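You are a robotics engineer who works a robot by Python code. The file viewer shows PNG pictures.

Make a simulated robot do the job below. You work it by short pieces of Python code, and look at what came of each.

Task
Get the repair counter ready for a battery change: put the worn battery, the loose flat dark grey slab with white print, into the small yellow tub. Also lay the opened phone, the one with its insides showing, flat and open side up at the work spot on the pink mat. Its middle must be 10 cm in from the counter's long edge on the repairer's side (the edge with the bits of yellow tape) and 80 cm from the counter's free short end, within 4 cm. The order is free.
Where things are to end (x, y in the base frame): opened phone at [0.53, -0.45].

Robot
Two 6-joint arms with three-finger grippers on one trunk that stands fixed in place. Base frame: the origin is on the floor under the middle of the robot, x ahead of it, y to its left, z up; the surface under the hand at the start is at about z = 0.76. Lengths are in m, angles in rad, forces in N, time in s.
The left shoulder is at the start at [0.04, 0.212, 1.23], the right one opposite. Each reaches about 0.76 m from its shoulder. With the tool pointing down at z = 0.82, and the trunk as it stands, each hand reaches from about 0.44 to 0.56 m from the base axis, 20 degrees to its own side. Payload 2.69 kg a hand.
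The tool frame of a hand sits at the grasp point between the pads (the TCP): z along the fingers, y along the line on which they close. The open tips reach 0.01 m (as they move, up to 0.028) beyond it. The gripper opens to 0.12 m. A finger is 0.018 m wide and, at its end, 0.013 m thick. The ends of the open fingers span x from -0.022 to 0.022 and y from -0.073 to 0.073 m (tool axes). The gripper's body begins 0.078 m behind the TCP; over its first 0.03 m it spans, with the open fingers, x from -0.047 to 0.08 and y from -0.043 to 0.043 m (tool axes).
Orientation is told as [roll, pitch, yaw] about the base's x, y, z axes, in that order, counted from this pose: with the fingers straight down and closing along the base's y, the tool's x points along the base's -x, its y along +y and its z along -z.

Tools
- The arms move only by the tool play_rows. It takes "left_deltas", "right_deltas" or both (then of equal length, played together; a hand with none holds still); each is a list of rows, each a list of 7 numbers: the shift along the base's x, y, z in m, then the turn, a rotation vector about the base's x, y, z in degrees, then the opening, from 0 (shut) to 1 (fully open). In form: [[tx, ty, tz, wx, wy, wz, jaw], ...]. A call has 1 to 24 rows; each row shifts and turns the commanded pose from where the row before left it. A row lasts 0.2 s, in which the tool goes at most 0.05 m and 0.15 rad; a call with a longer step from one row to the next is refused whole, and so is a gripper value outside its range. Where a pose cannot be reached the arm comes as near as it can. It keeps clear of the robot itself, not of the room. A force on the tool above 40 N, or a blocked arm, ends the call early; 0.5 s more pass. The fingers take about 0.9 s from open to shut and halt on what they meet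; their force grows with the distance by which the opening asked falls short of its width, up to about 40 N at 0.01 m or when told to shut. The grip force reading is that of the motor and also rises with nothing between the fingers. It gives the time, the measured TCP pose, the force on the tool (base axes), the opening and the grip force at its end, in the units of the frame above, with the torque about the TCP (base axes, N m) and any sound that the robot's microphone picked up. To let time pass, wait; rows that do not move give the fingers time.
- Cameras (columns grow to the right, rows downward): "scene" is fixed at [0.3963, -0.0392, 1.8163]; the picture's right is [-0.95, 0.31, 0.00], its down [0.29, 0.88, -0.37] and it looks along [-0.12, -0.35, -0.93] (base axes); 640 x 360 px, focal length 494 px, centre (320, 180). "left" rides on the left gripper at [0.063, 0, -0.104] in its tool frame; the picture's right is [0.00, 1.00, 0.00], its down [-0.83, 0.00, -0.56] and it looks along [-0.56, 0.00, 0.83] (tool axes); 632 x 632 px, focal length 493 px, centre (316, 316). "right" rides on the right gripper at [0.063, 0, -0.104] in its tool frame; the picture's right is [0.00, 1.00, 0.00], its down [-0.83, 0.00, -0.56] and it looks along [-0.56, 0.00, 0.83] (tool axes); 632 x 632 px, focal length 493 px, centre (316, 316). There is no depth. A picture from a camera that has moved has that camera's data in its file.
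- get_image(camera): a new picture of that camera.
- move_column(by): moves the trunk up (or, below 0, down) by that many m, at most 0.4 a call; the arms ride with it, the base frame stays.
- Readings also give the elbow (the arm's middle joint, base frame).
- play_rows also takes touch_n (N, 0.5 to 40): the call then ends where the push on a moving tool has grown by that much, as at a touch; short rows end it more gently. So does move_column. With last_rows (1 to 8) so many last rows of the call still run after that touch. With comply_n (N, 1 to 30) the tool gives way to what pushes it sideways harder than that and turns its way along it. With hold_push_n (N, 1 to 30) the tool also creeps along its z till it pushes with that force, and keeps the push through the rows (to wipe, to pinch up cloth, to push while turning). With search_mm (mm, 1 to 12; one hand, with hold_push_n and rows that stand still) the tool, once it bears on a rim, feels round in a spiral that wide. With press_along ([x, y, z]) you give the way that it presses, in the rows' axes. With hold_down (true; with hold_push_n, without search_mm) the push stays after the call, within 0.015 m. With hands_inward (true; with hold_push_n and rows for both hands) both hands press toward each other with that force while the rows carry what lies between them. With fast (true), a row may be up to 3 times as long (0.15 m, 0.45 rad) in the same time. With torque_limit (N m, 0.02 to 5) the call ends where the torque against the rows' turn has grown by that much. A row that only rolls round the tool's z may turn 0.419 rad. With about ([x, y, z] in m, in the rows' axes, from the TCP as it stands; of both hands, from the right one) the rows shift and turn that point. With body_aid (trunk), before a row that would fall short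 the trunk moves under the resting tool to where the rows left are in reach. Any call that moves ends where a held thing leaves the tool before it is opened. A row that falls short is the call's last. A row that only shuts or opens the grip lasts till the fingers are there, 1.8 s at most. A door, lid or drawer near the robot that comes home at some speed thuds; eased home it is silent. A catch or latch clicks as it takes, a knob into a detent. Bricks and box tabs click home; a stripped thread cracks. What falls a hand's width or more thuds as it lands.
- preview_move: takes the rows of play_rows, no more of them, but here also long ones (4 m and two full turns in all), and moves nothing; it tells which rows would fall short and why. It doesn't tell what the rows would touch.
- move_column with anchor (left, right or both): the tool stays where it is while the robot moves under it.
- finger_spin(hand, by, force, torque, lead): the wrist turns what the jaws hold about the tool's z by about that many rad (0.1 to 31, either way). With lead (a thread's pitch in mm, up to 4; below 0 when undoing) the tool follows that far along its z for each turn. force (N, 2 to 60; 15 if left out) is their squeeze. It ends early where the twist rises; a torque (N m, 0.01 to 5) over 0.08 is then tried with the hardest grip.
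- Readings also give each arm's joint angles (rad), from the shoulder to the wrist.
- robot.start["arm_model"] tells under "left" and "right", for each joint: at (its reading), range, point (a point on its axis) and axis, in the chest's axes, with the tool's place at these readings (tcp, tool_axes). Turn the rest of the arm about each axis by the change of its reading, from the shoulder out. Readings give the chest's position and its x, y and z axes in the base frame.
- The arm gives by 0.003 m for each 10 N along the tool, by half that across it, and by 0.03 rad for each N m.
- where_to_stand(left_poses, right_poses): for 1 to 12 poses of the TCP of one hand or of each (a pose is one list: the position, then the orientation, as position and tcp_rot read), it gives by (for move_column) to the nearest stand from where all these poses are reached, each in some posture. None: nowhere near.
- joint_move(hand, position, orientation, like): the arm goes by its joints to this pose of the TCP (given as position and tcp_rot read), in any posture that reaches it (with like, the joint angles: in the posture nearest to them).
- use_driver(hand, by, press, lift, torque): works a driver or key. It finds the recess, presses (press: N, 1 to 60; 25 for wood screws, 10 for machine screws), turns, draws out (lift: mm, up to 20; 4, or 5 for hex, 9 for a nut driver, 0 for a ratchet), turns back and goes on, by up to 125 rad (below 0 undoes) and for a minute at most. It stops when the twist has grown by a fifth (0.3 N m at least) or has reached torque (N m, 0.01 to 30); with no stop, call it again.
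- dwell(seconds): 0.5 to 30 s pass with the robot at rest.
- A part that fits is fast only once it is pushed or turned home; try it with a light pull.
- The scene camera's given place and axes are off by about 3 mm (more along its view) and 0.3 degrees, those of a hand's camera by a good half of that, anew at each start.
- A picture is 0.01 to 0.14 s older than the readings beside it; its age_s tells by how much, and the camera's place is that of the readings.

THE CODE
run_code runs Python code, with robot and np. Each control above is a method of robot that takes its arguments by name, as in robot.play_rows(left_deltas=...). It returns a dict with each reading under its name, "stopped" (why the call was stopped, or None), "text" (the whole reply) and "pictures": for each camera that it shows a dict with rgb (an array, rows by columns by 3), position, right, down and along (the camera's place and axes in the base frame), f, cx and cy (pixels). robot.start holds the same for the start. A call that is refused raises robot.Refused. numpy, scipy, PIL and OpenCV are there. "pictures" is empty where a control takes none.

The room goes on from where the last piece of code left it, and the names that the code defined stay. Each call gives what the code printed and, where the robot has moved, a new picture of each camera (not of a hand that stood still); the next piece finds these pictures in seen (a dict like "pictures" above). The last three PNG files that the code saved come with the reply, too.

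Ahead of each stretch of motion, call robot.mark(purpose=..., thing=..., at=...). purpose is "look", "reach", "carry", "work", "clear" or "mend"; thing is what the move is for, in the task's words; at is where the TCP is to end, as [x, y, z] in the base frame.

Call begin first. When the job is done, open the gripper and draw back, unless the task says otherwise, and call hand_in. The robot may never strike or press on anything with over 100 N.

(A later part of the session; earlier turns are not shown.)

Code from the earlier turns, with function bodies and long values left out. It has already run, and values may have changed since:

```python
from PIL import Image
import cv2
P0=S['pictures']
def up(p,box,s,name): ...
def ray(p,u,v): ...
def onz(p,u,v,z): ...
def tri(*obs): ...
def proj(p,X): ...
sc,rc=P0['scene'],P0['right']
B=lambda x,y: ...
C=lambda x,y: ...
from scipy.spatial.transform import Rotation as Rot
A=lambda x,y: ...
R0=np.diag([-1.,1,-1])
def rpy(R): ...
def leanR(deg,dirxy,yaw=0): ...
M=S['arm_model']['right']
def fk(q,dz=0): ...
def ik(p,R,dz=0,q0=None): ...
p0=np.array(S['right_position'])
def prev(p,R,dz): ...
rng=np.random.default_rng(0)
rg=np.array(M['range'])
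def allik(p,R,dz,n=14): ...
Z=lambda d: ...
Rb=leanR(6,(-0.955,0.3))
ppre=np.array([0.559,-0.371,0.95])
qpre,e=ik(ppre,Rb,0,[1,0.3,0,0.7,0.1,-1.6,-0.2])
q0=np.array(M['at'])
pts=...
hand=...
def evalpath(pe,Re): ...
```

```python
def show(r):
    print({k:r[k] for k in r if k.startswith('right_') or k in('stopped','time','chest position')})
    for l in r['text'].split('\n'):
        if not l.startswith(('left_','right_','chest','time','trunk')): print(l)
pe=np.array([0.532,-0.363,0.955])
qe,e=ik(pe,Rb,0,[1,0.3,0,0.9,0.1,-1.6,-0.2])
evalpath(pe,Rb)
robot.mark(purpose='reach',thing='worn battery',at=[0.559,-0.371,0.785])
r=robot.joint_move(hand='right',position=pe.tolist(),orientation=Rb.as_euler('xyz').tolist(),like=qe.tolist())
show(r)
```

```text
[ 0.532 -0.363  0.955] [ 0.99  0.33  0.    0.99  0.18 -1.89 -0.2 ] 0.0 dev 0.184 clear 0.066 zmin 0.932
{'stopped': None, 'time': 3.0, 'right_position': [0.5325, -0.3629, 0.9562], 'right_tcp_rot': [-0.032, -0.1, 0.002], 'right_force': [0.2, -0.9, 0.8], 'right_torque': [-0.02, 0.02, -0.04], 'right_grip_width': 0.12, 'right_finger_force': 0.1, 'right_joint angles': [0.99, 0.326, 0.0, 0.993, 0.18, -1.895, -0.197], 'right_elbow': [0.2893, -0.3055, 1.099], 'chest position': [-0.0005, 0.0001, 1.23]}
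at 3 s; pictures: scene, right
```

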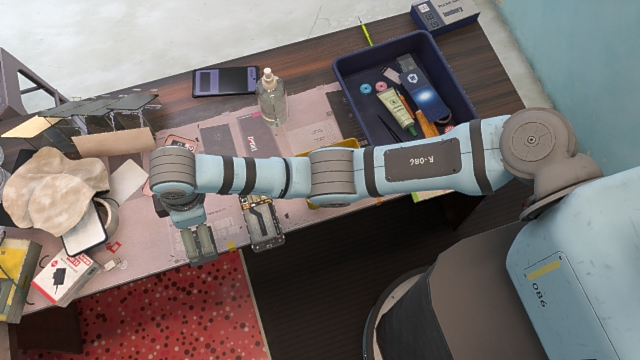

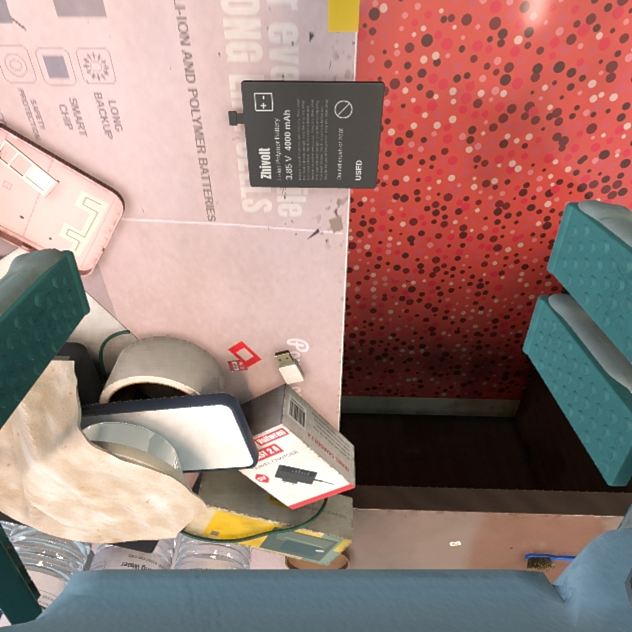

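```python
r1=seen['right'];s1=seen['scene']
up(r1,(200,0,420,250),5,'a.png')
def ortho(p,z,x0,x1,y0,y1,res=0.0004):
    xs=np.arange(x0,x1,res);ys=np.arange(y0,y1,res)
    X,Y=np.meshgrid(xs,ys,indexing='ij');D=np.stack([X,Y,np.full_like(X,z)],-1)-p['position']
    w=D@p['along'];u=p['cx']+p['f']*(D@p['right'])/w-0.5;v=p['cy']+p['f']*(D@p['down'])/w-0.5
    return cv2.remap(np.asarray(p['rgb']).astype(np.uint8),u.astype('f4'),v.astype('f4'),cv2.INTER_CUBIC)
def match(pa,pb,x,y,z,h=0.012,m=0.008,res=0.0002):
    a=ortho(pa,z,x-h,x+h,y-h,y+h,res);b=ortho(pb,z,x-h-m,x+h+m,y-h-m,y+h+m,res)
    c=cv2.matchTemplate(cv2.cvtColor(b,cv2.COLOR_RGB2GRAY),cv2.cvtColor(a,cv2.COLOR_RGB2GRAY),cv2.TM_CCOEFF_NORMED)
    i,j=np.unravel_index(c.argmax(),c.shape)
    return tri((pa,*proj(pa,[x,y,z])),(pb,*proj(pb,[x+i*res-m,y+j*res-m,z]))),round(float(c.max()),2)
for nm,x,y in [('icons',0.52,-0.49),('txt',0.55,-0.44),('txt2',0.6,-0.435),('txt3',0.51,-0.40),('marks',0.615,-0.365),('bat',0.545,-0.39),('bat',0.572,-0.39),('bat',0.545,-0.355)]:
    print(nm,match(r1,rc,x,y,0.768))
# finger tip in tool frame
def tip(u,v,y):
    d=np.array([-0.5556,0,0.8314])+np.array([0,1,0])*(u-316)/493.4+np.array([-0.8314,0,-0.5556])*(v-316)/493.4
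    return (np.array([0.063,0,-0.104])+d*y/d[1]).round(4)
print([tip(480+x/4,170+y/4,0.06) for x,y in [(343,135),(272,398),(235,508),(172,722)]],tip(73,252,-0.06),tip(90,310,-0.06))
```

```text
icons ((array([ 0.5216, -0.4933,  0.7621]), [0.0006, 0.0006]), 0.85)
txt ((array([ 0.5524, -0.4425,  0.7615]), [0.0007, 0.0007]), 0.93)
txt2 ((array([ 0.604 , -0.4376,  0.7607]), [0.0007, 0.0007]), 0.9)
txt3 ((array([ 0.5112, -0.4014,  0.7628]), [0.0007, 0.0007]), 0.84)
marks ((array([ 0.6187, -0.366 ,  0.7618]), [0.0009, 0.0009]), 0.97)
bat ((array([ 0.5458, -0.3909,  0.7662]), [0.0007, 0.0007]), 0.8)
bat ((array([ 0.5732, -0.391 ,  0.7657]), [0.0008, 0.0008]), 0.85)
bat ((array([ 0.5454, -0.3557,  0.7672]), [0.0008, 0.0008]), 0.8)
[array([0.0196, 0.06  , 0.0095]), array([0.0021, 0.06  , 0.0088]), array([-0.0066,  0.06  ,  0.0093]), array([-0.0248,  0.06  ,  0.0093])] [ 0.0085 -0.06    0.0061] [-0.0085 -0.06    0.0058]
at 3 s; pictures: a.png
```

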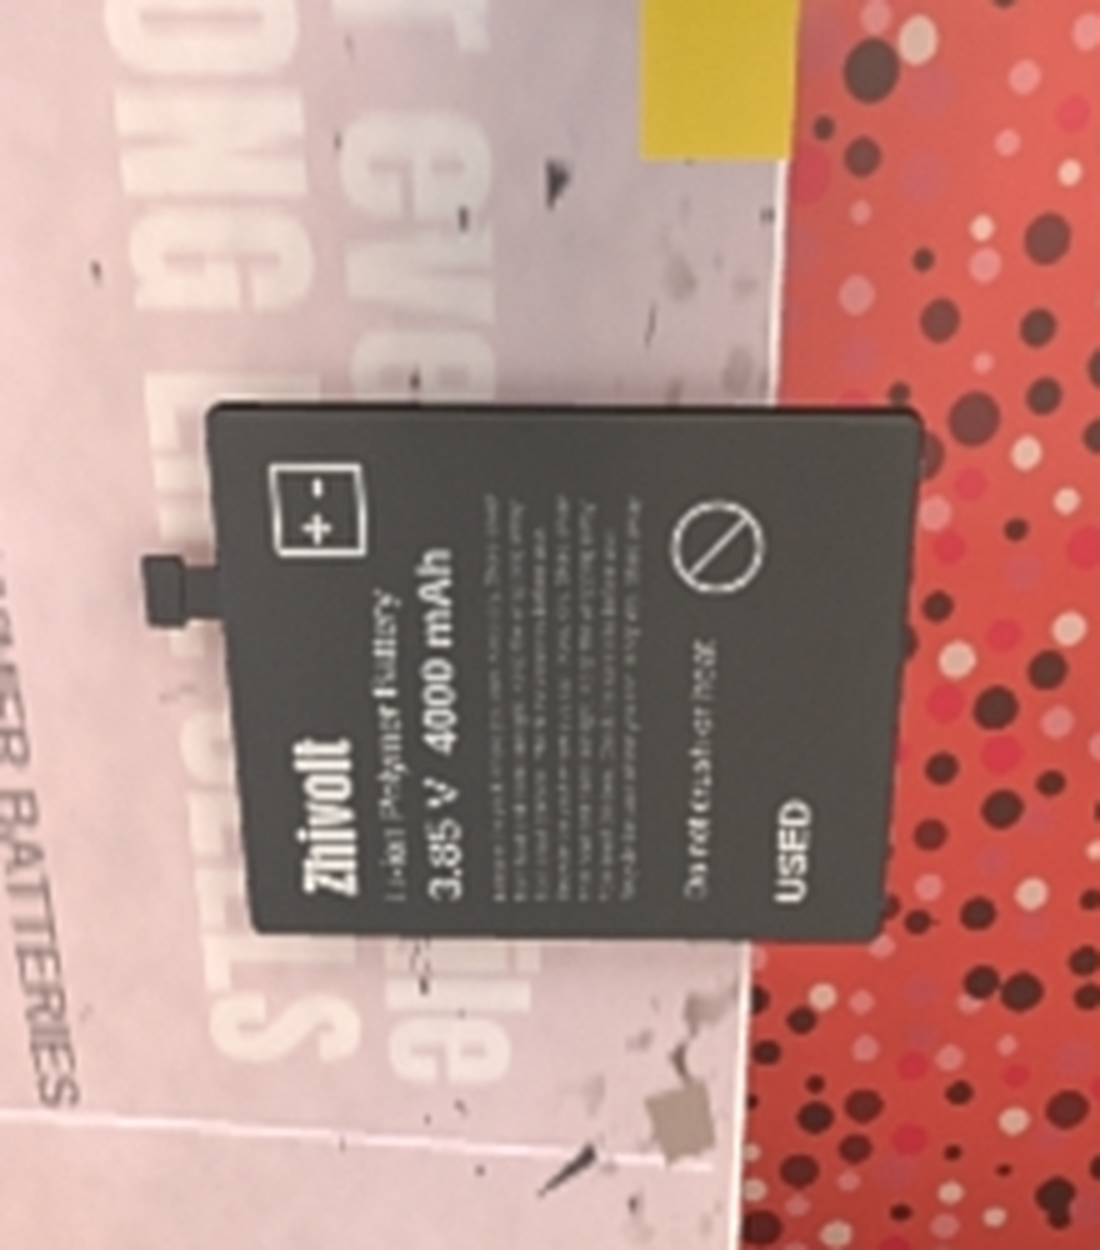

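```python
D=lambda x,y:(r1,200+x/5,y/5)
for nm,q in [('far-x',(206,413)),('near-x',(924,420)),('far+x',(252,935)),('near+x',(882,943)),('tab',(143,560)),('tab',(148,628)),('tabroot',(222,620))]:
    print(nm,onz(*D(*q),0.7662).round(4))
print('edge',onz(*D(780,300),0.7615),onz(*D(748,1050),0.7615))
print('left: other counter begins',onz(P0['left'],200,500,0.76))
robot.mark(purpose='reach',thing='worn battery',at=[0.563,-0.372,0.785])
r=robot.move_column(by=-0.13);show(r)
```

```text
far-x [ 0.5316 -0.4092  0.7662]
near-x [ 0.5314 -0.3312  0.7662]
far+x [ 0.5922 -0.4091  0.7662]
near+x [ 0.5918 -0.3309  0.7662]
tab [ 0.5472 -0.4178  0.7662]
tab [ 0.5548 -0.4181  0.7662]
tabroot [ 0.5537 -0.4094  0.7662]
edge [ 0.52079877 -0.34717257  0.7615    ] [ 0.60914839 -0.34653305  0.7615    ]
left: other counter begins [0.96885996 0.07924658 0.76      ]
{'stopped': None, 'time': 5.2, 'right_position': [0.5321, -0.3633, 0.8287], 'right_tcp_rot': [-0.03, -0.1, 0.0], 'right_force': [-0.3, 0.0, 0.2], 'right_torque': [-0.03, -0.04, -0.02], 'right_grip_width': 0.12, 'right_finger_force': 0.1, 'right_joint angles': [0.988, 0.328, 0.0, 0.995, 0.183, -1.895, -0.195], 'right_elbow': [0.2831, -0.3058, 0.9725], 'chest position': [0.0, 0.0004, 1.1009]}
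at 5 s; pictures: scene, right, left
```

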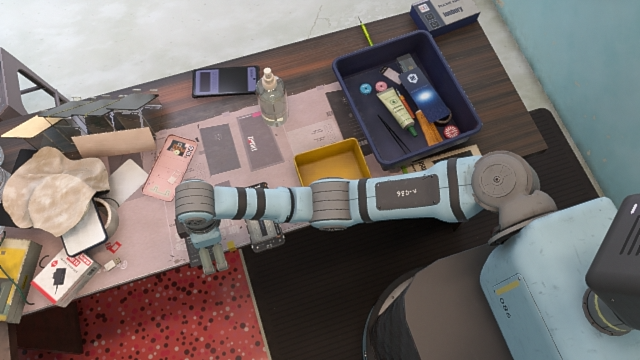

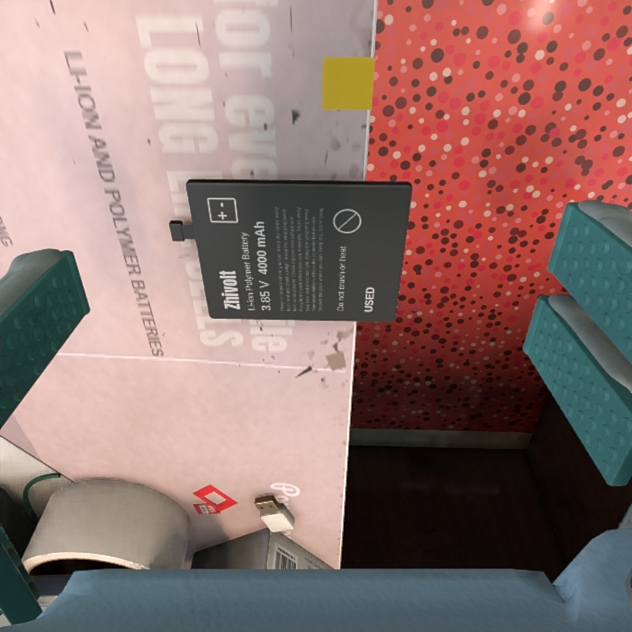

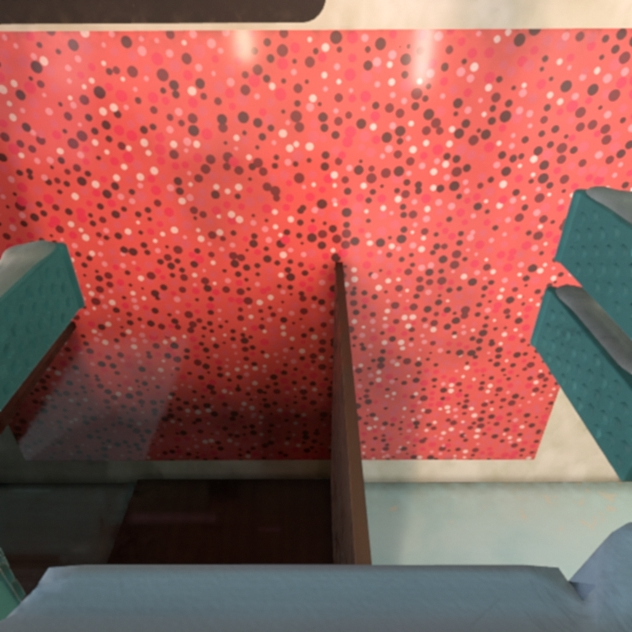

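```python
r2=seen['right'];s2=seen['scene']
for nm,x,y in [('txt',0.55,-0.44),('txt2',0.595,-0.435),('txt3',0.51,-0.40),('marks',0.615,-0.365)]: print(nm,match(r2,r1,x,y,0.7615),match(r2,rc,x,y,0.7615))
for nm,x,y in [('bat',0.548,-0.39),('bat',0.575,-0.39),('bat',0.548,-0.355)]: print(nm,match(r2,r1,x,y,0.766))
print([onz(r2,*q,0.7662).round(4) for q in [(186,183),(412,185),(209,319),(393,322),(170,222),(172,241)]])
print('short end',onz(s2,530,125,0.76),onz(s2,547,152,0.76))
def pose(r): return np.array(r['right_position']),Rot.from_euler('xyz',r['right_tcp_rot'])
def rows_to(pa,Ra,pb,Rb_,ja,jb,n,ease=True):
    t=np.linspace(0,1,n+1);s=(0.5*t+0.5*(3*t**2-2*t**3)) if ease else t
    w=(Rb_*Ra.inv()).as_rotvec(degrees=True)
    return [[*((np.array(pb)-pa)*(s[i+1]-s[i])),*(w*(s[i+1]-s[i])),ja+(jb-ja)*s[i+1]] for i in range(n)]
p,R=pose(r)
tgt=np.array([0.5633,-0.3685,0.795])
print(ik(tgt-[0,0,0.016],R,-0.129,qe))
rows=rows_to(p,R,tgt,R,1,0.75,5)
print(robot.preview_move(right_deltas=rows+[[0,0,-0.018,0,0,0,0.75]])['text'])
```

```text
txt ((array([ 0.5485, -0.4387,  0.7642]), [0.0, 0.0]), 0.97) ((array([ 0.5508, -0.4406,  0.7605]), [0.0002, 0.0002]), 0.9)
txt2 ((array([ 0.5936, -0.4339,  0.7633]), [0.0003, 0.0003]), 0.98) ((array([ 0.5965, -0.4358,  0.7599]), [0.0001, 0.0001]), 0.88)
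txt3 ((array([ 0.508 , -0.3983,  0.7681]), [0.0001, 0.0001]), 0.94) ((array([ 0.5102, -0.4002,  0.7615]), [0.0003, 0.0003]), 0.78)
marks ((array([ 0.614 , -0.3644,  0.7626]), [0.0006, 0.0006]), 0.99) ((array([ 0.6202, -0.3652,  0.756 ]), [0.0, 0.0]), 0.97)
bat ((array([ 0.5467, -0.3892,  0.7685]), [0.0003, 0.0003]), 0.94)
bat ((array([ 0.5742, -0.3894,  0.7672]), [0.0004, 0.0004]), 0.95)
bat ((array([ 0.5467, -0.3545,  0.7682]), [0.0005, 0.0005]), 0.91)
[array([ 0.5318, -0.4097,  0.7662]), array([ 0.5314, -0.3328,  0.7662]), array([ 0.5924, -0.4102,  0.7662]), array([ 0.5919, -0.3332,  0.7662]), array([ 0.5469, -0.4181,  0.7662]), array([ 0.5548, -0.4188,  0.7662])]
short end [-0.2618018  -0.41685686  0.76      ] [-0.2664975  -0.33979657  0.76      ]
(array([ 1.19992756,  0.28878966,  0.        ,  0.36005873,  0.10085495,
       -1.46964441, -0.26800447]), np.float64(5.921127004893766e-09))
every row is in reach
at 5 s; pictures: scene
```

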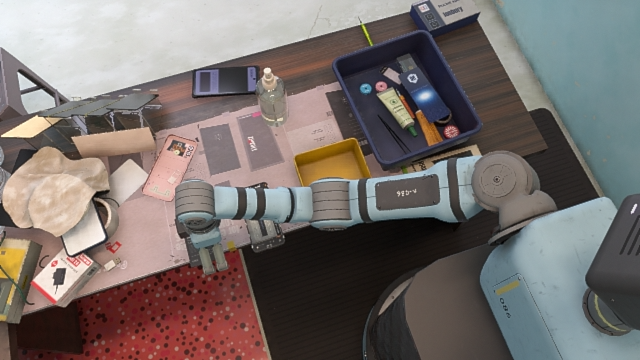

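```python
Rg=Rot.from_euler('xyz',[-0.03,-0.12,-0.002])
tgt=np.array([0.5625,-0.3695,0.795])
rows=rows_to(p,R,tgt,Rg,1,0.74,5)
r=robot.play_rows(right_deltas=rows);show(r)
r3=robot.get_image(camera='right')['pictures']['right']
up(r3,(80,160,560,420),3,'a.png')
```

```text
{'stopped': None, 'time': 6.6, 'right_position': [0.5622, -0.3693, 0.7915], 'right_tcp_rot': [-0.032, -0.121, -0.005], 'right_force': [0.2, -0.3, -0.2], 'right_torque': [0.01, 0.03, 0.02], 'right_grip_width': 0.0884, 'right_finger_force': 0.0, 'right_joint angles': [1.115, 0.3, 0.0, 0.59, 0.131, -1.597, -0.246], 'right_elbow': [0.3019, -0.2992, 1.0023], 'chest position': [0.0002, 0.0004, 1.1009]}
right joints allow a turn about the tool's z of: [3.142, -2.618]
at 7 s; pictures: scene, right, a.png
```

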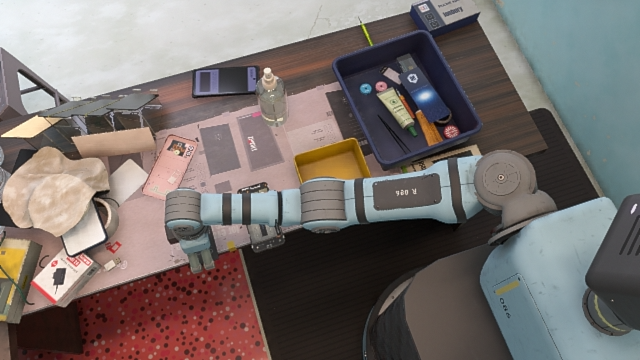

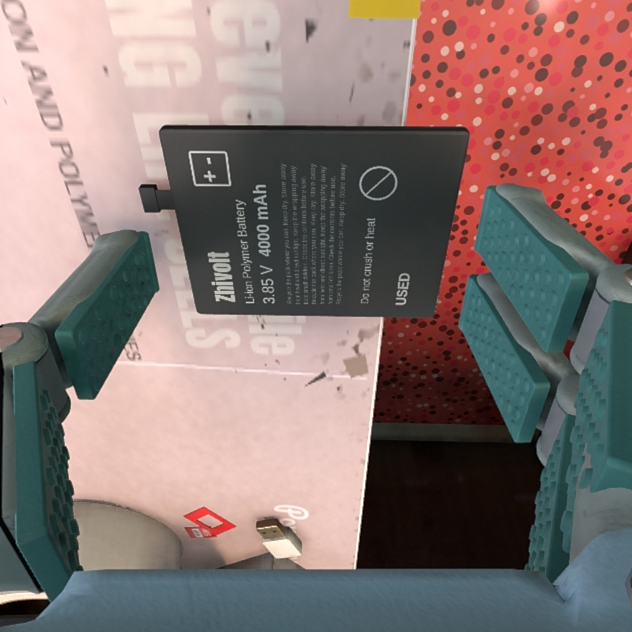

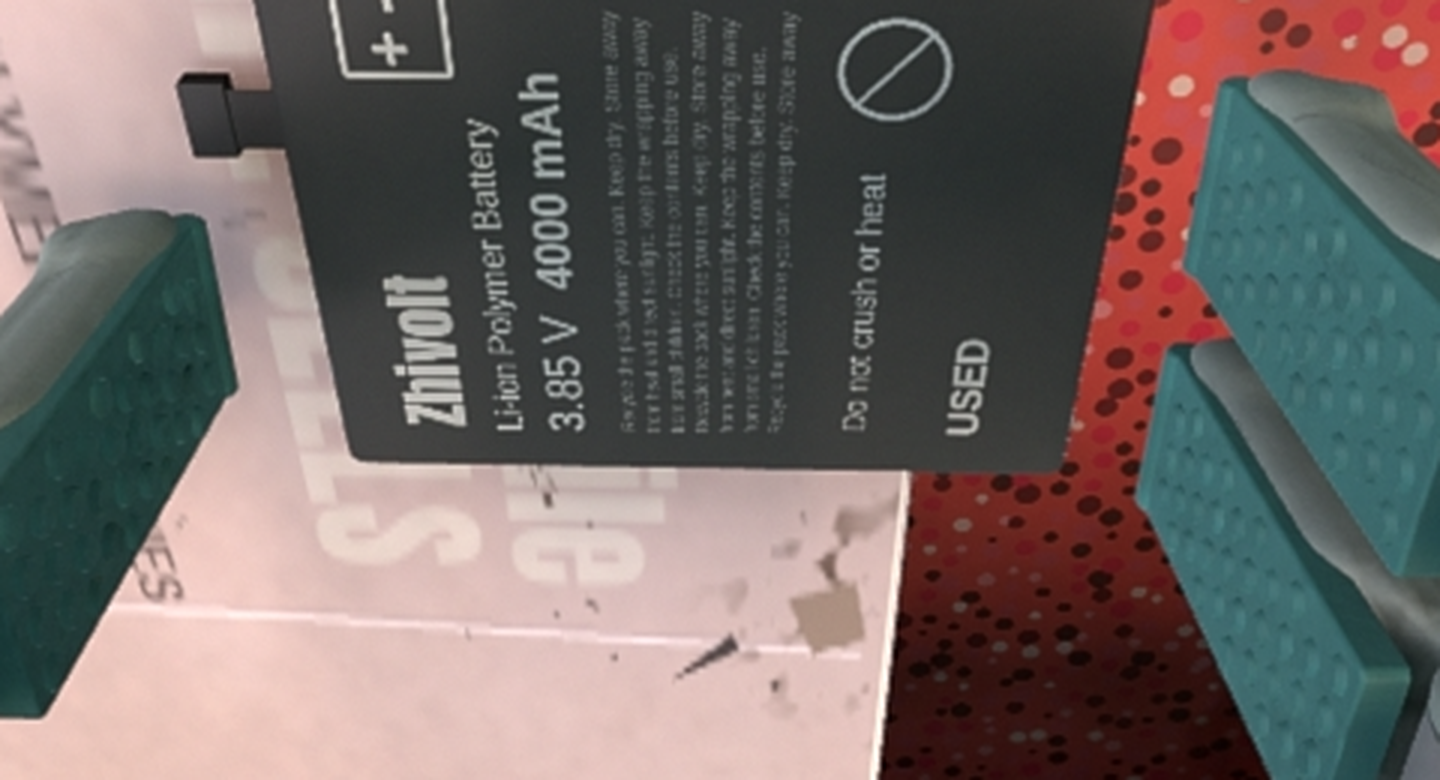

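```python
E=lambda x,y:(80+x/3,160+y/3)
w=0.0884/2
tp=[tip(*E(*q),w-0.0009) for q in [(1222,82),(1184,268),(1169,347),(1135,498)]]+[tip(*E(*q),-w-0.0009) for q in [(205,218),(238,390)]]
p,R=pose(r)
for t in tp: print(t,(p+R.apply(R0@t)).round(4))
print('cam',r3['position'],p+R.apply(R0@[0.063,0,-0.104]))
print([onz(r3,*q,0.7662).round(4) for q in [(159,128),(470,130),E(352,460),E(1062,470),E(192,156),E(287,150)]])
print(match(r3,r2,0.548,-0.39,0.766),match(r3,r2,0.575,-0.39,0.766),match(r3,r2,0.612,-0.365,0.761))
```

```text
[0.0208 0.0433 0.0177] [ 0.5441 -0.3265  0.7701]
[0.0033 0.0433 0.0181] [ 0.5615 -0.3266  0.7718]
[-0.0048  0.0433  0.0179] [ 0.5695 -0.3266  0.7729]
[-0.0229  0.0433  0.0191] [ 0.5876 -0.3268  0.7739]
[ 0.0079 -0.0451  0.0188] [ 0.5562 -0.4149  0.7733]
[-0.0097 -0.0451  0.0182] [ 0.5736 -0.415   0.776 ]
cam [ 0.4876 -0.3659  0.8879] [ 0.48713132 -0.36559718  0.88708233]
[array([ 0.5316, -0.4088,  0.7662]), array([ 0.5315, -0.3324,  0.7662]), array([ 0.5918, -0.4089,  0.7662]), array([ 0.5914, -0.3321,  0.7662]), array([ 0.555 , -0.418 ,  0.7662]), array([ 0.5542, -0.4089,  0.7662])]
((array([ 0.5505, -0.3914,  0.7611]), [0.0004, 0.0004]), 0.93) ((array([ 0.5888, -0.394 ,  0.7469]), [0.0003, 0.0003]), 0.94) ((array([ 0.6033, -0.3652,  0.7701]), [0.0002, 0.0002]), 0.97)
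at 7 s; pictures: none, as the robot has not moved
```

```python
def reach(w): return 0.028-(0.070-np.sqrt(0.070**2-(w/2-0.013)**2))
robot.mark(purpose='reach',thing='worn battery',at=[0.563,-0.369,0.781])
rows=[[0.001,0,-0.004,0,0,0,0.74],[0,0,-0.003,0,0,0,0.74]]+[[0,0,-0.001,0,0,0,0.74]]*8
r=robot.play_rows(right_deltas=rows,touch_n=2.5);show(r)
```

```text
{'stopped': "stopped in row 9 (right hand): the force on the tool changed by as much as was asked; the commanded pose now lies on the row's line, as far along as the tool got", 'time': 8.9, 'right_position': [0.5632, -0.3685, 0.7812], 'right_tcp_rot': [-0.037, -0.121, -0.004], 'right_force': [0.4, -0.2, 1.2], 'right_torque': [-0.02, 0.05, 0.0], 'right_grip_width': 0.0889, 'right_finger_force': 0.3, 'right_joint angles': [1.122, 0.295, 0.0, 0.527, 0.124, -1.539, -0.25], 'right_elbow': [0.3034, -0.2989, 1.0036], 'chest position': [0.0, 0.0006, 1.1009]}
right joints allow a turn about the tool's z of: [3.142, -2.618]
stopped in row 9 (right hand): the force on the tool changed by as much as was asked; the commanded pose now lies on the row's line, as far along as the tool got
at 9 s; pictures: scene, right
```

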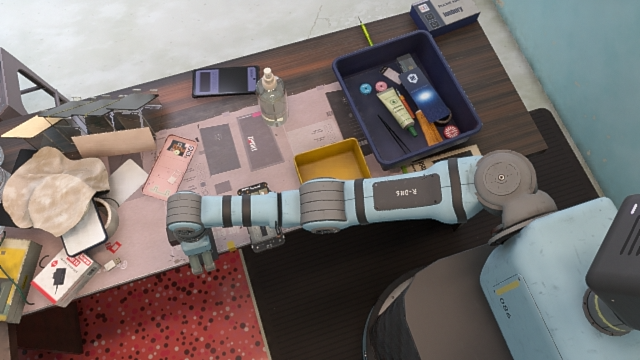

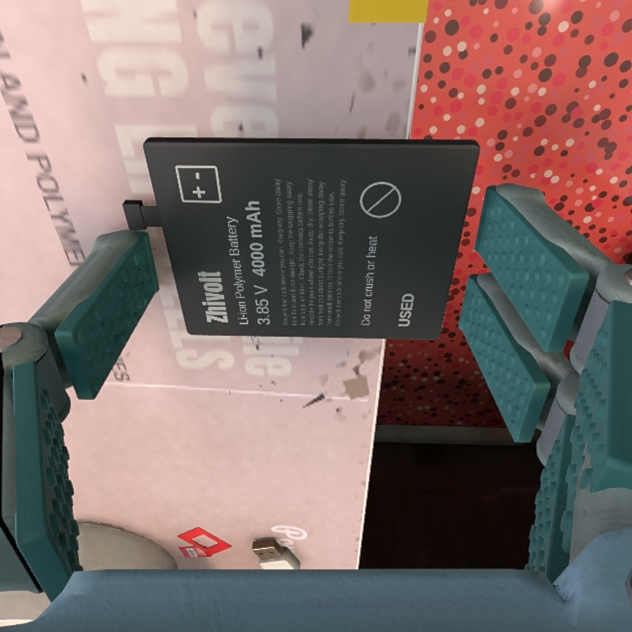

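```python
robot.mark(purpose='reach',thing='worn battery',at=[0.563,-0.369,0.7835])
rows=[[0,-0.0002,0.001,0,0,0,0.084/0.12],[0,-0.0002,0.0009,0,0,0,0.0785/0.12],[0,0,0.0005,0,0,0,0.073/0.12],[0,0,0,0,0,0,0.073/0.12]]
r=robot.play_rows(right_deltas=rows);show(r)
```

```text
{'stopped': None, 'time': 10.4, 'right_position': [0.5631, -0.3692, 0.7831], 'right_tcp_rot': [-0.032, -0.122, -0.005], 'right_force': [0.2, -0.6, 1.5], 'right_torque': [-0.08, 0.05, -0.01], 'right_grip_width': 0.0789, 'right_finger_force': 20.8, 'right_joint angles': [1.127, 0.298, 0.0, 0.527, 0.126, -1.545, -0.251], 'right_elbow': [0.3038, -0.2977, 1.0041], 'chest position': [0.0001, 0.0005, 1.1009]}
right joints allow a turn about the tool's z of: [3.142, -2.618]
at 10 s; pictures: scene, right
```

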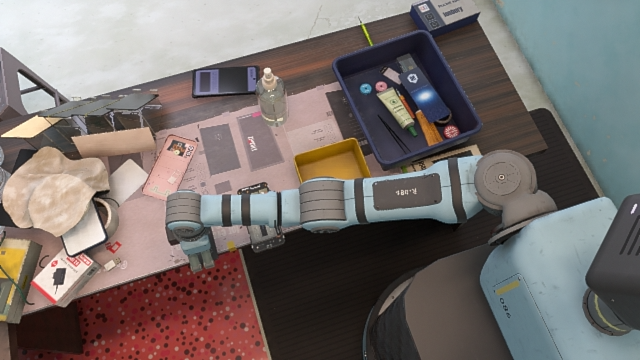

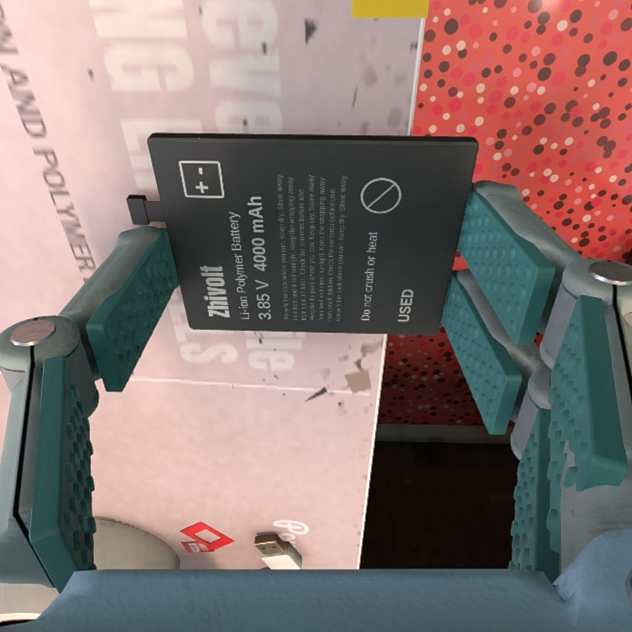

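```python
s4=seen['scene']
up(s4,(280,125,390,215),10,'a.png')
# tub rim height from known floor offset: correct scene camera by mat points
for k in ('tape in -x','tape in +x','grey sq','spot','spot2'):
    v=pts[k] if isinstance(pts,dict) else None
    if v: print(k,(onz(*v[0],0.761)-onz(*v[1],0.761)).round(4))
p,R=pose(r);qn=np.array(r['right_joint angles'])
pl=p+[-0.025,-0.035,0.025]
for dz in (0,0.04):
    print('dz',dz);q=qn
    a=pl+[0,0,0.129+dz]
    for t in np.linspace(0,1,7):
        pp=a+(np.array([0.24,-0.43,0.87])-a)*t
        q,e=ik(pp,Z(-90*t)*R,dz,q);print(pp.round(3),q.round(2),round(e,4),fk(q,dz)[2][3].round(2))
    for z in (0.83,0.787):
        q,e=ik(np.array([0.24,-0.43,z]),Z(-90)*R,dz,q);print(z,q.round(2),round(e,4),fk(q,dz)[2][3].round(2))
```

```text
dz 0
[ 0.538 -0.404  0.937] [ 1.03  0.4   0.    0.8   0.21 -1.73 -0.28] 0.0 [ 0.29 -0.33  1.11]
[ 0.488 -0.408  0.926] [ 0.78  0.47  0.    1.21  0.32 -1.9   0.07] 0.0 [ 0.24 -0.34  1.06]
[ 0.439 -0.413  0.915] [ 0.58  0.56  0.    1.48  0.44 -1.98  0.44] 0.0 [ 0.2  -0.37  1.04]
[ 0.389 -0.417  0.904] [ 0.39  0.67  0.    1.69  0.58 -2.    0.82] 0.0 [ 0.15 -0.39  1.03]
[ 0.339 -0.421  0.892] [ 0.19  0.81  0.    1.86  0.74 -1.95  1.23] 0.0 [ 0.11 -0.43  1.04]
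[ 0.29  -0.426  0.881] [-0.05  1.01  0.    2.    0.91 -1.79  1.66] 0.0 [ 0.06 -0.46  1.07]
[ 0.24 -0.43  0.87] [-0.43  1.36  0.    2.1   1.08 -1.4   2.14] 0.0 [ 0.04 -0.5   1.16]
0.83 [-0.34  1.08  0.    2.01  0.89 -1.54  1.97] 0.0 [ 0.02 -0.47  1.09]
0.787 [-0.29  0.89  0.    1.88  0.73 -1.54  1.83] 0.0 [ 0.01 -0.44  1.05]
dz 0.04
[ 0.538 -0.404  0.977] [ 1.03  0.4   0.    0.8   0.21 -1.73 -0.28] 0.0 [ 0.29 -0.33  1.15]
[ 0.488 -0.408  0.959] [ 0.77  0.47  0.    1.2   0.32 -1.88  0.07] 0.0 [ 0.24 -0.34  1.1 ]
[ 0.439 -0.413  0.941] [ 0.56  0.55  0.    1.46  0.43 -1.94  0.43] 0.0 [ 0.2  -0.37  1.07]
[ 0.389 -0.417  0.924] [ 0.36  0.65  0.    1.66  0.55 -1.94  0.8 ] 0.0 [ 0.15 -0.39  1.06]
[ 0.339 -0.421  0.906] [ 0.16  0.77  0.    1.81  0.68 -1.88  1.19] 0.0 [ 0.1  -0.42  1.07]
[ 0.29  -0.426  0.888] [-0.07  0.91  0.    1.93  0.8  -1.75  1.58] 0.0 [ 0.05 -0.44  1.09]
[ 0.24 -0.43  0.87] [-0.34  1.08  0.    2.01  0.89 -1.54  1.97] 0.0 [ 0.02 -0.47  1.13]
0.83 [-0.3   0.9   0.    1.89  0.74 -1.54  1.84] 0.0 [ 0.01 -0.44  1.09]
0.787 [-0.26  0.76  0.    1.75  0.61 -1.49  1.71] 0.0 [ 0.01 -0.41  1.06]
at 10 s; pictures: a.png
```

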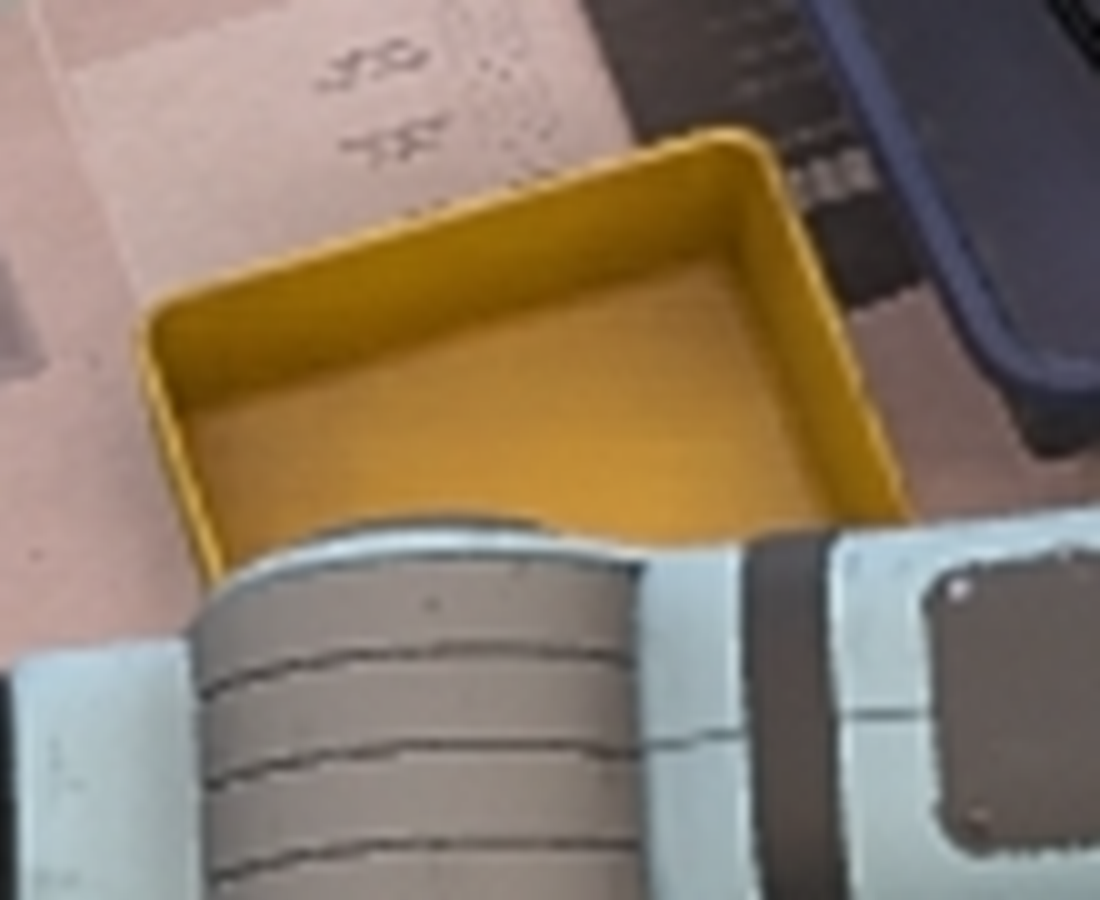

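```python
jb=0.073/0.12
robot.mark(purpose='carry',thing='worn battery',at=[0.242,-0.43,0.787])
rows=[[0,-0.001,0.004,0,0,0,jb],[-0.004,-0.005,0.005,0,0,0,jb],[-0.009,-0.011,0.004,0,0,0,jb],[-0.007,-0.008,0.003,0,0,0,jb]]
r=robot.play_rows(right_deltas=rows);show(r)
ra=robot.get_image(camera='right')['pictures']['right'];up(ra,(0,0,632,632),1,'a.png')
if r['stopped'] is None and r['right_grip_width']>0.0775 and r['right_finger_force']>14:
    r=robot.move_column(by=0.15);show(r)
```

```text
{'stopped': None, 'time': 11.8, 'right_position': [0.5417, -0.3944, 0.7993], 'right_tcp_rot': [-0.028, -0.119, -0.004], 'right_force': [-1.3, -0.4, 0.2], 'right_torque': [0.01, -0.03, 0.03], 'right_grip_width': 0.0789, 'right_finger_force': 0.0, 'right_joint angles': [1.031, 0.374, 0.0, 0.766, 0.201, -1.702, -0.267], 'right_elbow': [0.2878, -0.321, 0.9865], 'chest position': [0.0004, 0.0005, 1.1009]}
right joints allow a turn about the tool's z of: [3.142, -2.618]
at 12 s; pictures: scene, right, a.png
```

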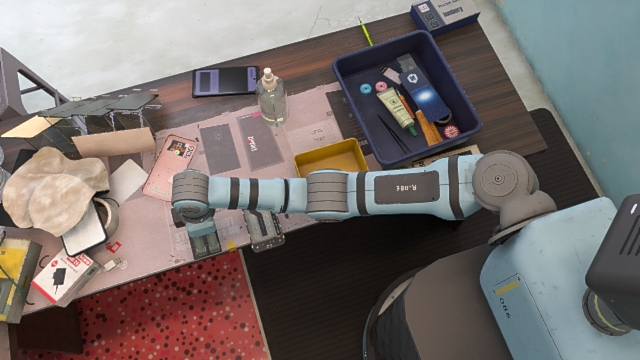

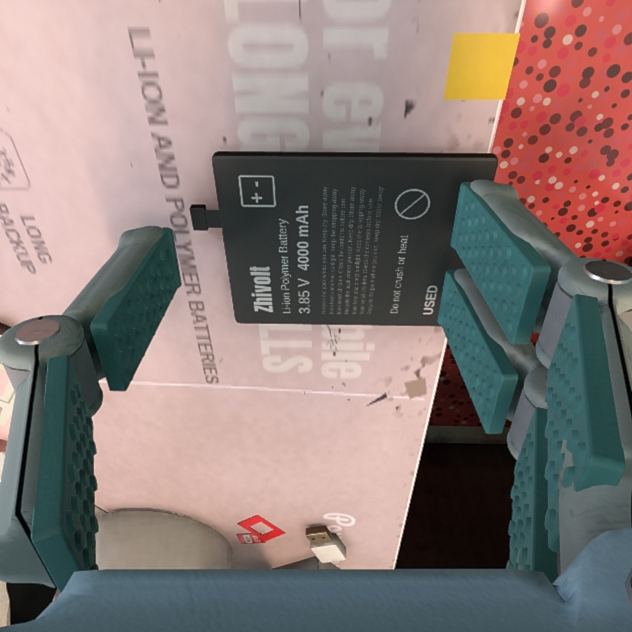

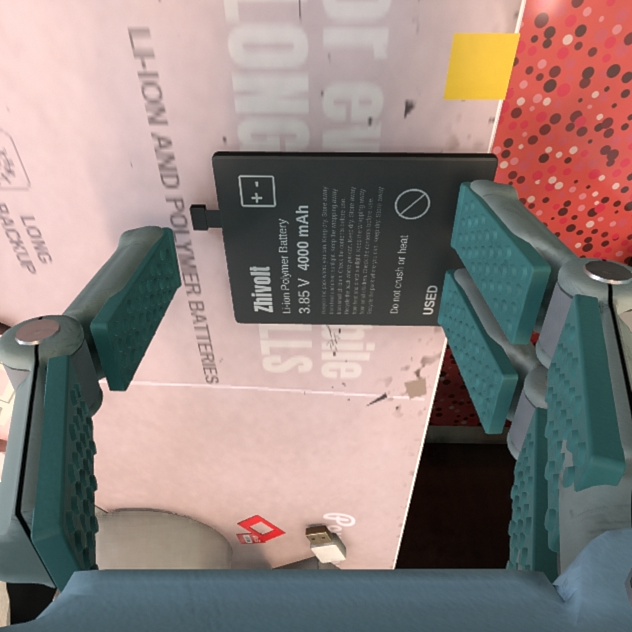

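```python
r5=seen['right']
print([onz(r5,*q,0.7655).round(4) for q in [(211,156),(498,158),(235,323),(192,230),(191,208)]])
import glob,os
print(sorted(glob.glob('**/*',recursive=True)))
print(r['text'])
up(r5,(100,130,560,400),3.3,'a.png')
```

```text
[array([ 0.5214, -0.4244,  0.7655]), array([ 0.5214, -0.3478,  0.7655]), array([ 0.5814, -0.4246,  0.7655]), array([ 0.5443, -0.4334,  0.7655]), array([ 0.537 , -0.4325,  0.7655])]
['a.png', 'b.png', 'c.png', 'now.json', 'pics', 'pics/000_left.json', 'pics/000_left.png', 'pics/000_right.json', 'pics/000_right.png', 'pics/000_scene.json', 'pics/000_scene.png', 'pics/001_left.json', 'pics/001_left.png', 'pics/001_right.json', 'pics/001_right.png', 'pics/001_scene.json', 'pics/001_scene.png', 'pics/021_left.json', 'pics/021_left.png', 'pics/021_right.json', 'pics/021_right.png', 'pics/021_scene.json', 'pics/021_scene.png', 'pics/038_left.json', 'pics/038_left.png', 'pics/038_right.json', 'pics/038_right.png', 'pics/038_scene.json', 'pics/038_scene.png', 'pics/040_left.json', 'pics/040_left.png', 'pics/040_right.json', 'pics/040_right.png', 'pics/040_scene.json', 'pics/040_scene.png', 'pics/042_left.json', 'pics/042_left.png', 'pics/042_right.json', 'pics/042_right.png', 'pics/042_scene.json', 'pics/042_scene.png', 'pics/044_left.json', 'pics/044_left.png', 'pics/044_right.json', 'pics/044_right.png', 'pics/044_scene.json', 'pics/044_scene.png', 'pics/046_right.json', 'pics/046_right.png', 'pics/047_left.json', 'pics/047_left.png', 'pics/047_right.json', 'pics/047_right.png', 'pics/047_scene.json', 'pics/047_scene.png', 'pics/049_left.json', 'pics/049_left.png', 'pics/049_right.json', 'pics/049_right.png', 'pics/049_scene.json', 'pics/049_scene.png', 'pics/051_left.json', 'pics/051_left.png', 'pics/051_right.json', 'pics/051_right.png',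 'pics/051_scene.json', 'pics/051_scene.png', 'pics/053_right.json', 'pics/053_right.png', 'pics/054_left.json', 'pics/054_left.png', 'pics/054_right.json', 'pics/054_right.png', 'pics/054_scene.json', 'pics/054_scene.png', 'printed.txt']
time: 11.8
left_position: [0.5517, 0.2122, 0.8746]
left_tcp_rot: [0.0, -0.001, 0.0]
left_force: [0.7, -0.6, -0.7]
left_torque: [0.0, 0.0, 0.03]
left_grip_width: 0.1199
left_finger_force: 0.0
left_joint angles: [1.201, 0.0, 0.0, 0.803, 0.0, -2.004, 0.0]
left_elbow: [0.3232, 0.2123, 1.0211]
right_position: [0.5417, -0.3944, 0.7993]
right_tcp_rot: [-0.028, -0.119, -0.004]
right_force: [-1.3, -0.4, 0.2]
right_torque: [0.01, -0.03, 0.03]
right_grip_width: 0.0789
right_finger_force: 0.0
right_joint angles: [1.031, 0.374, 0.0, 0.766, 0.201, -1.702, -0.267]
right_elbow: [0.2878, -0.321, 0.9865]
right joints allow a turn about the tool's z of: [3.142, -2.618]
trunk travel left (down, up): [-0.227, 0.27]
chest position: [0.0004, 0.0005, 1.1009]
chest axes: [[1.0, 0.0, -0.0003], [0.0, 1.0, 0.0], [0.0003, 0.0, 1.0]]
at 12 s; pictures: a.png
```

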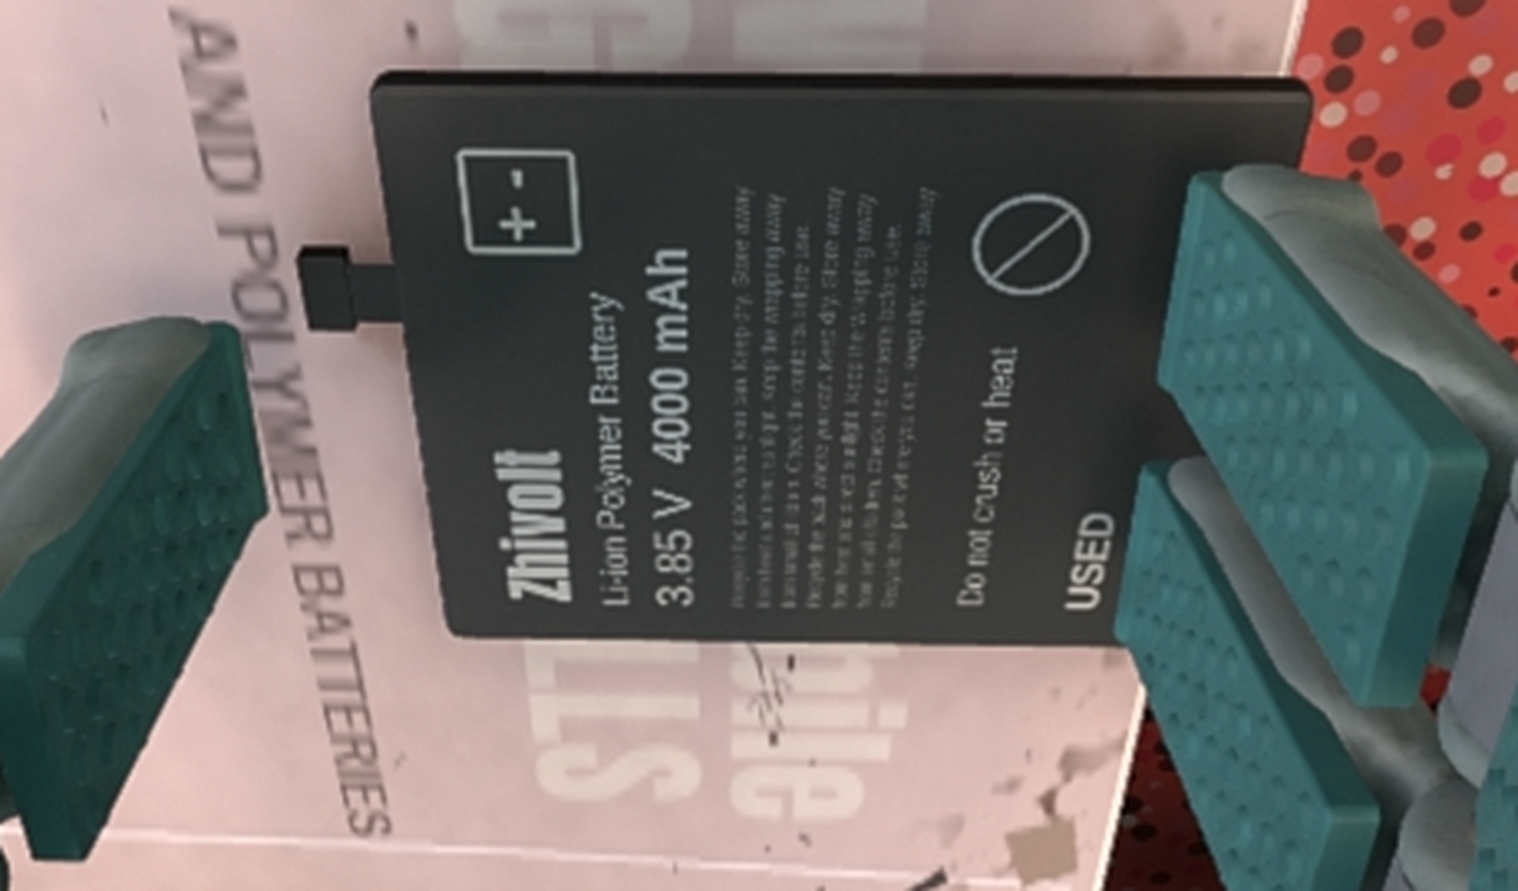

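```python
g=Image.open('pics/051_right.png').convert('RGB');h=Image.open('pics/054_right.png').convert('RGB');k=Image.open('pics/049_right.png').convert('RGB')
def side(ims,box,s,name):
    w,hh=(box[2]-box[0])*s,(box[3]-box[1])*s
    o=Image.new('RGB',(w*len(ims),hh))
    for i,im in enumerate(ims): o.paste(im.crop(box).resize((w,hh),Image.LANCZOS).point(lambda v:255*(v/255)**0.65),(i*w,0))
    o.save(name)
side([g,h],(70,180,210,400),5,'a.png');side([g,h],(420,160,570,440),4,'b.png')
G=np.array(g.convert('L'));H=np.array(h.convert('L'))
for nm,(u,v) in {'Ltip':(160,265),'Lpad':(125,330),'Lknuckle':(33,335),'Lprox':(70,450),'Rtip':(480,225),'Rpad':(535,290),'Rkn':(608,275),'Rprox':(595,420),'R2tip':(462,315),'R2pad':(503,385),'R2prox':(530,490)}.items():
    a=cv2.resize(G[v-10:v+10,u-10:u+10],None,fx=8,fy=8,interpolation=cv2.INTER_CUBIC);b=cv2.resize(H[v-18:v+18,u-18:u+18],None,fx=8,fy=8,interpolation=cv2.INTER_CUBIC)
    c=cv2.matchTemplate(b,a,cv2.TM_CCOEFF_NORMED);i,j=np.unravel_index(c.argmax(),c.shape);print(nm,j/8-8,i/8-8,c.max().round(2))
F=lambda x,y:(100+x/3.3,130+y/3.3)
for w in (0.0789,0.0775):
    print(w,[tip(*F(*q),w/2-0.0009) for q in [(1190,177),(1157,382),(1143,468),(1113,634)]],[tip(*F(*q),-w/2-0.0009) for q in [(238,328),(268,514)]],reach(w)-0.0024)
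```

```text
Ltip -3.125 0.375 0.32
Lpad -5.25 2.625 0.69
Lknuckle 4.25 -1.0 0.98
Lprox 3.0 -0.125 0.94
Rtip -3.25 -0.5 0.75
Rpad -4.5 -0.5 0.99
Rkn -5.0 -0.875 0.99
Rprox -3.375 -8.0 0.99
R2tip -3.0 -0.625 0.79
R2pad -3.625 -0.75 0.95
R2prox -2.625 -0.5 0.96
0.0789 [array([0.0193, 0.0386, 0.025 ]), array([0.0012, 0.0386, 0.0247]), array([-0.0072,  0.0386,  0.0246]), array([-0.0258,  0.0386,  0.0253])] [array([ 0.0063, -0.0403,  0.0245]), array([-0.0115, -0.0403,  0.0238])] 0.020410473690600343
0.0775 [array([0.0201, 0.0378, 0.0226]), array([0.0023, 0.0378, 0.0223]), array([-0.0059,  0.0378,  0.0222]), array([-0.0241,  0.0378,  0.023 ])] [array([ 0.0073, -0.0396,  0.0223]), array([-0.0102, -0.0396,  0.0216])] 0.020691762151596408
at 12 s; pictures: a.png, b.png
```

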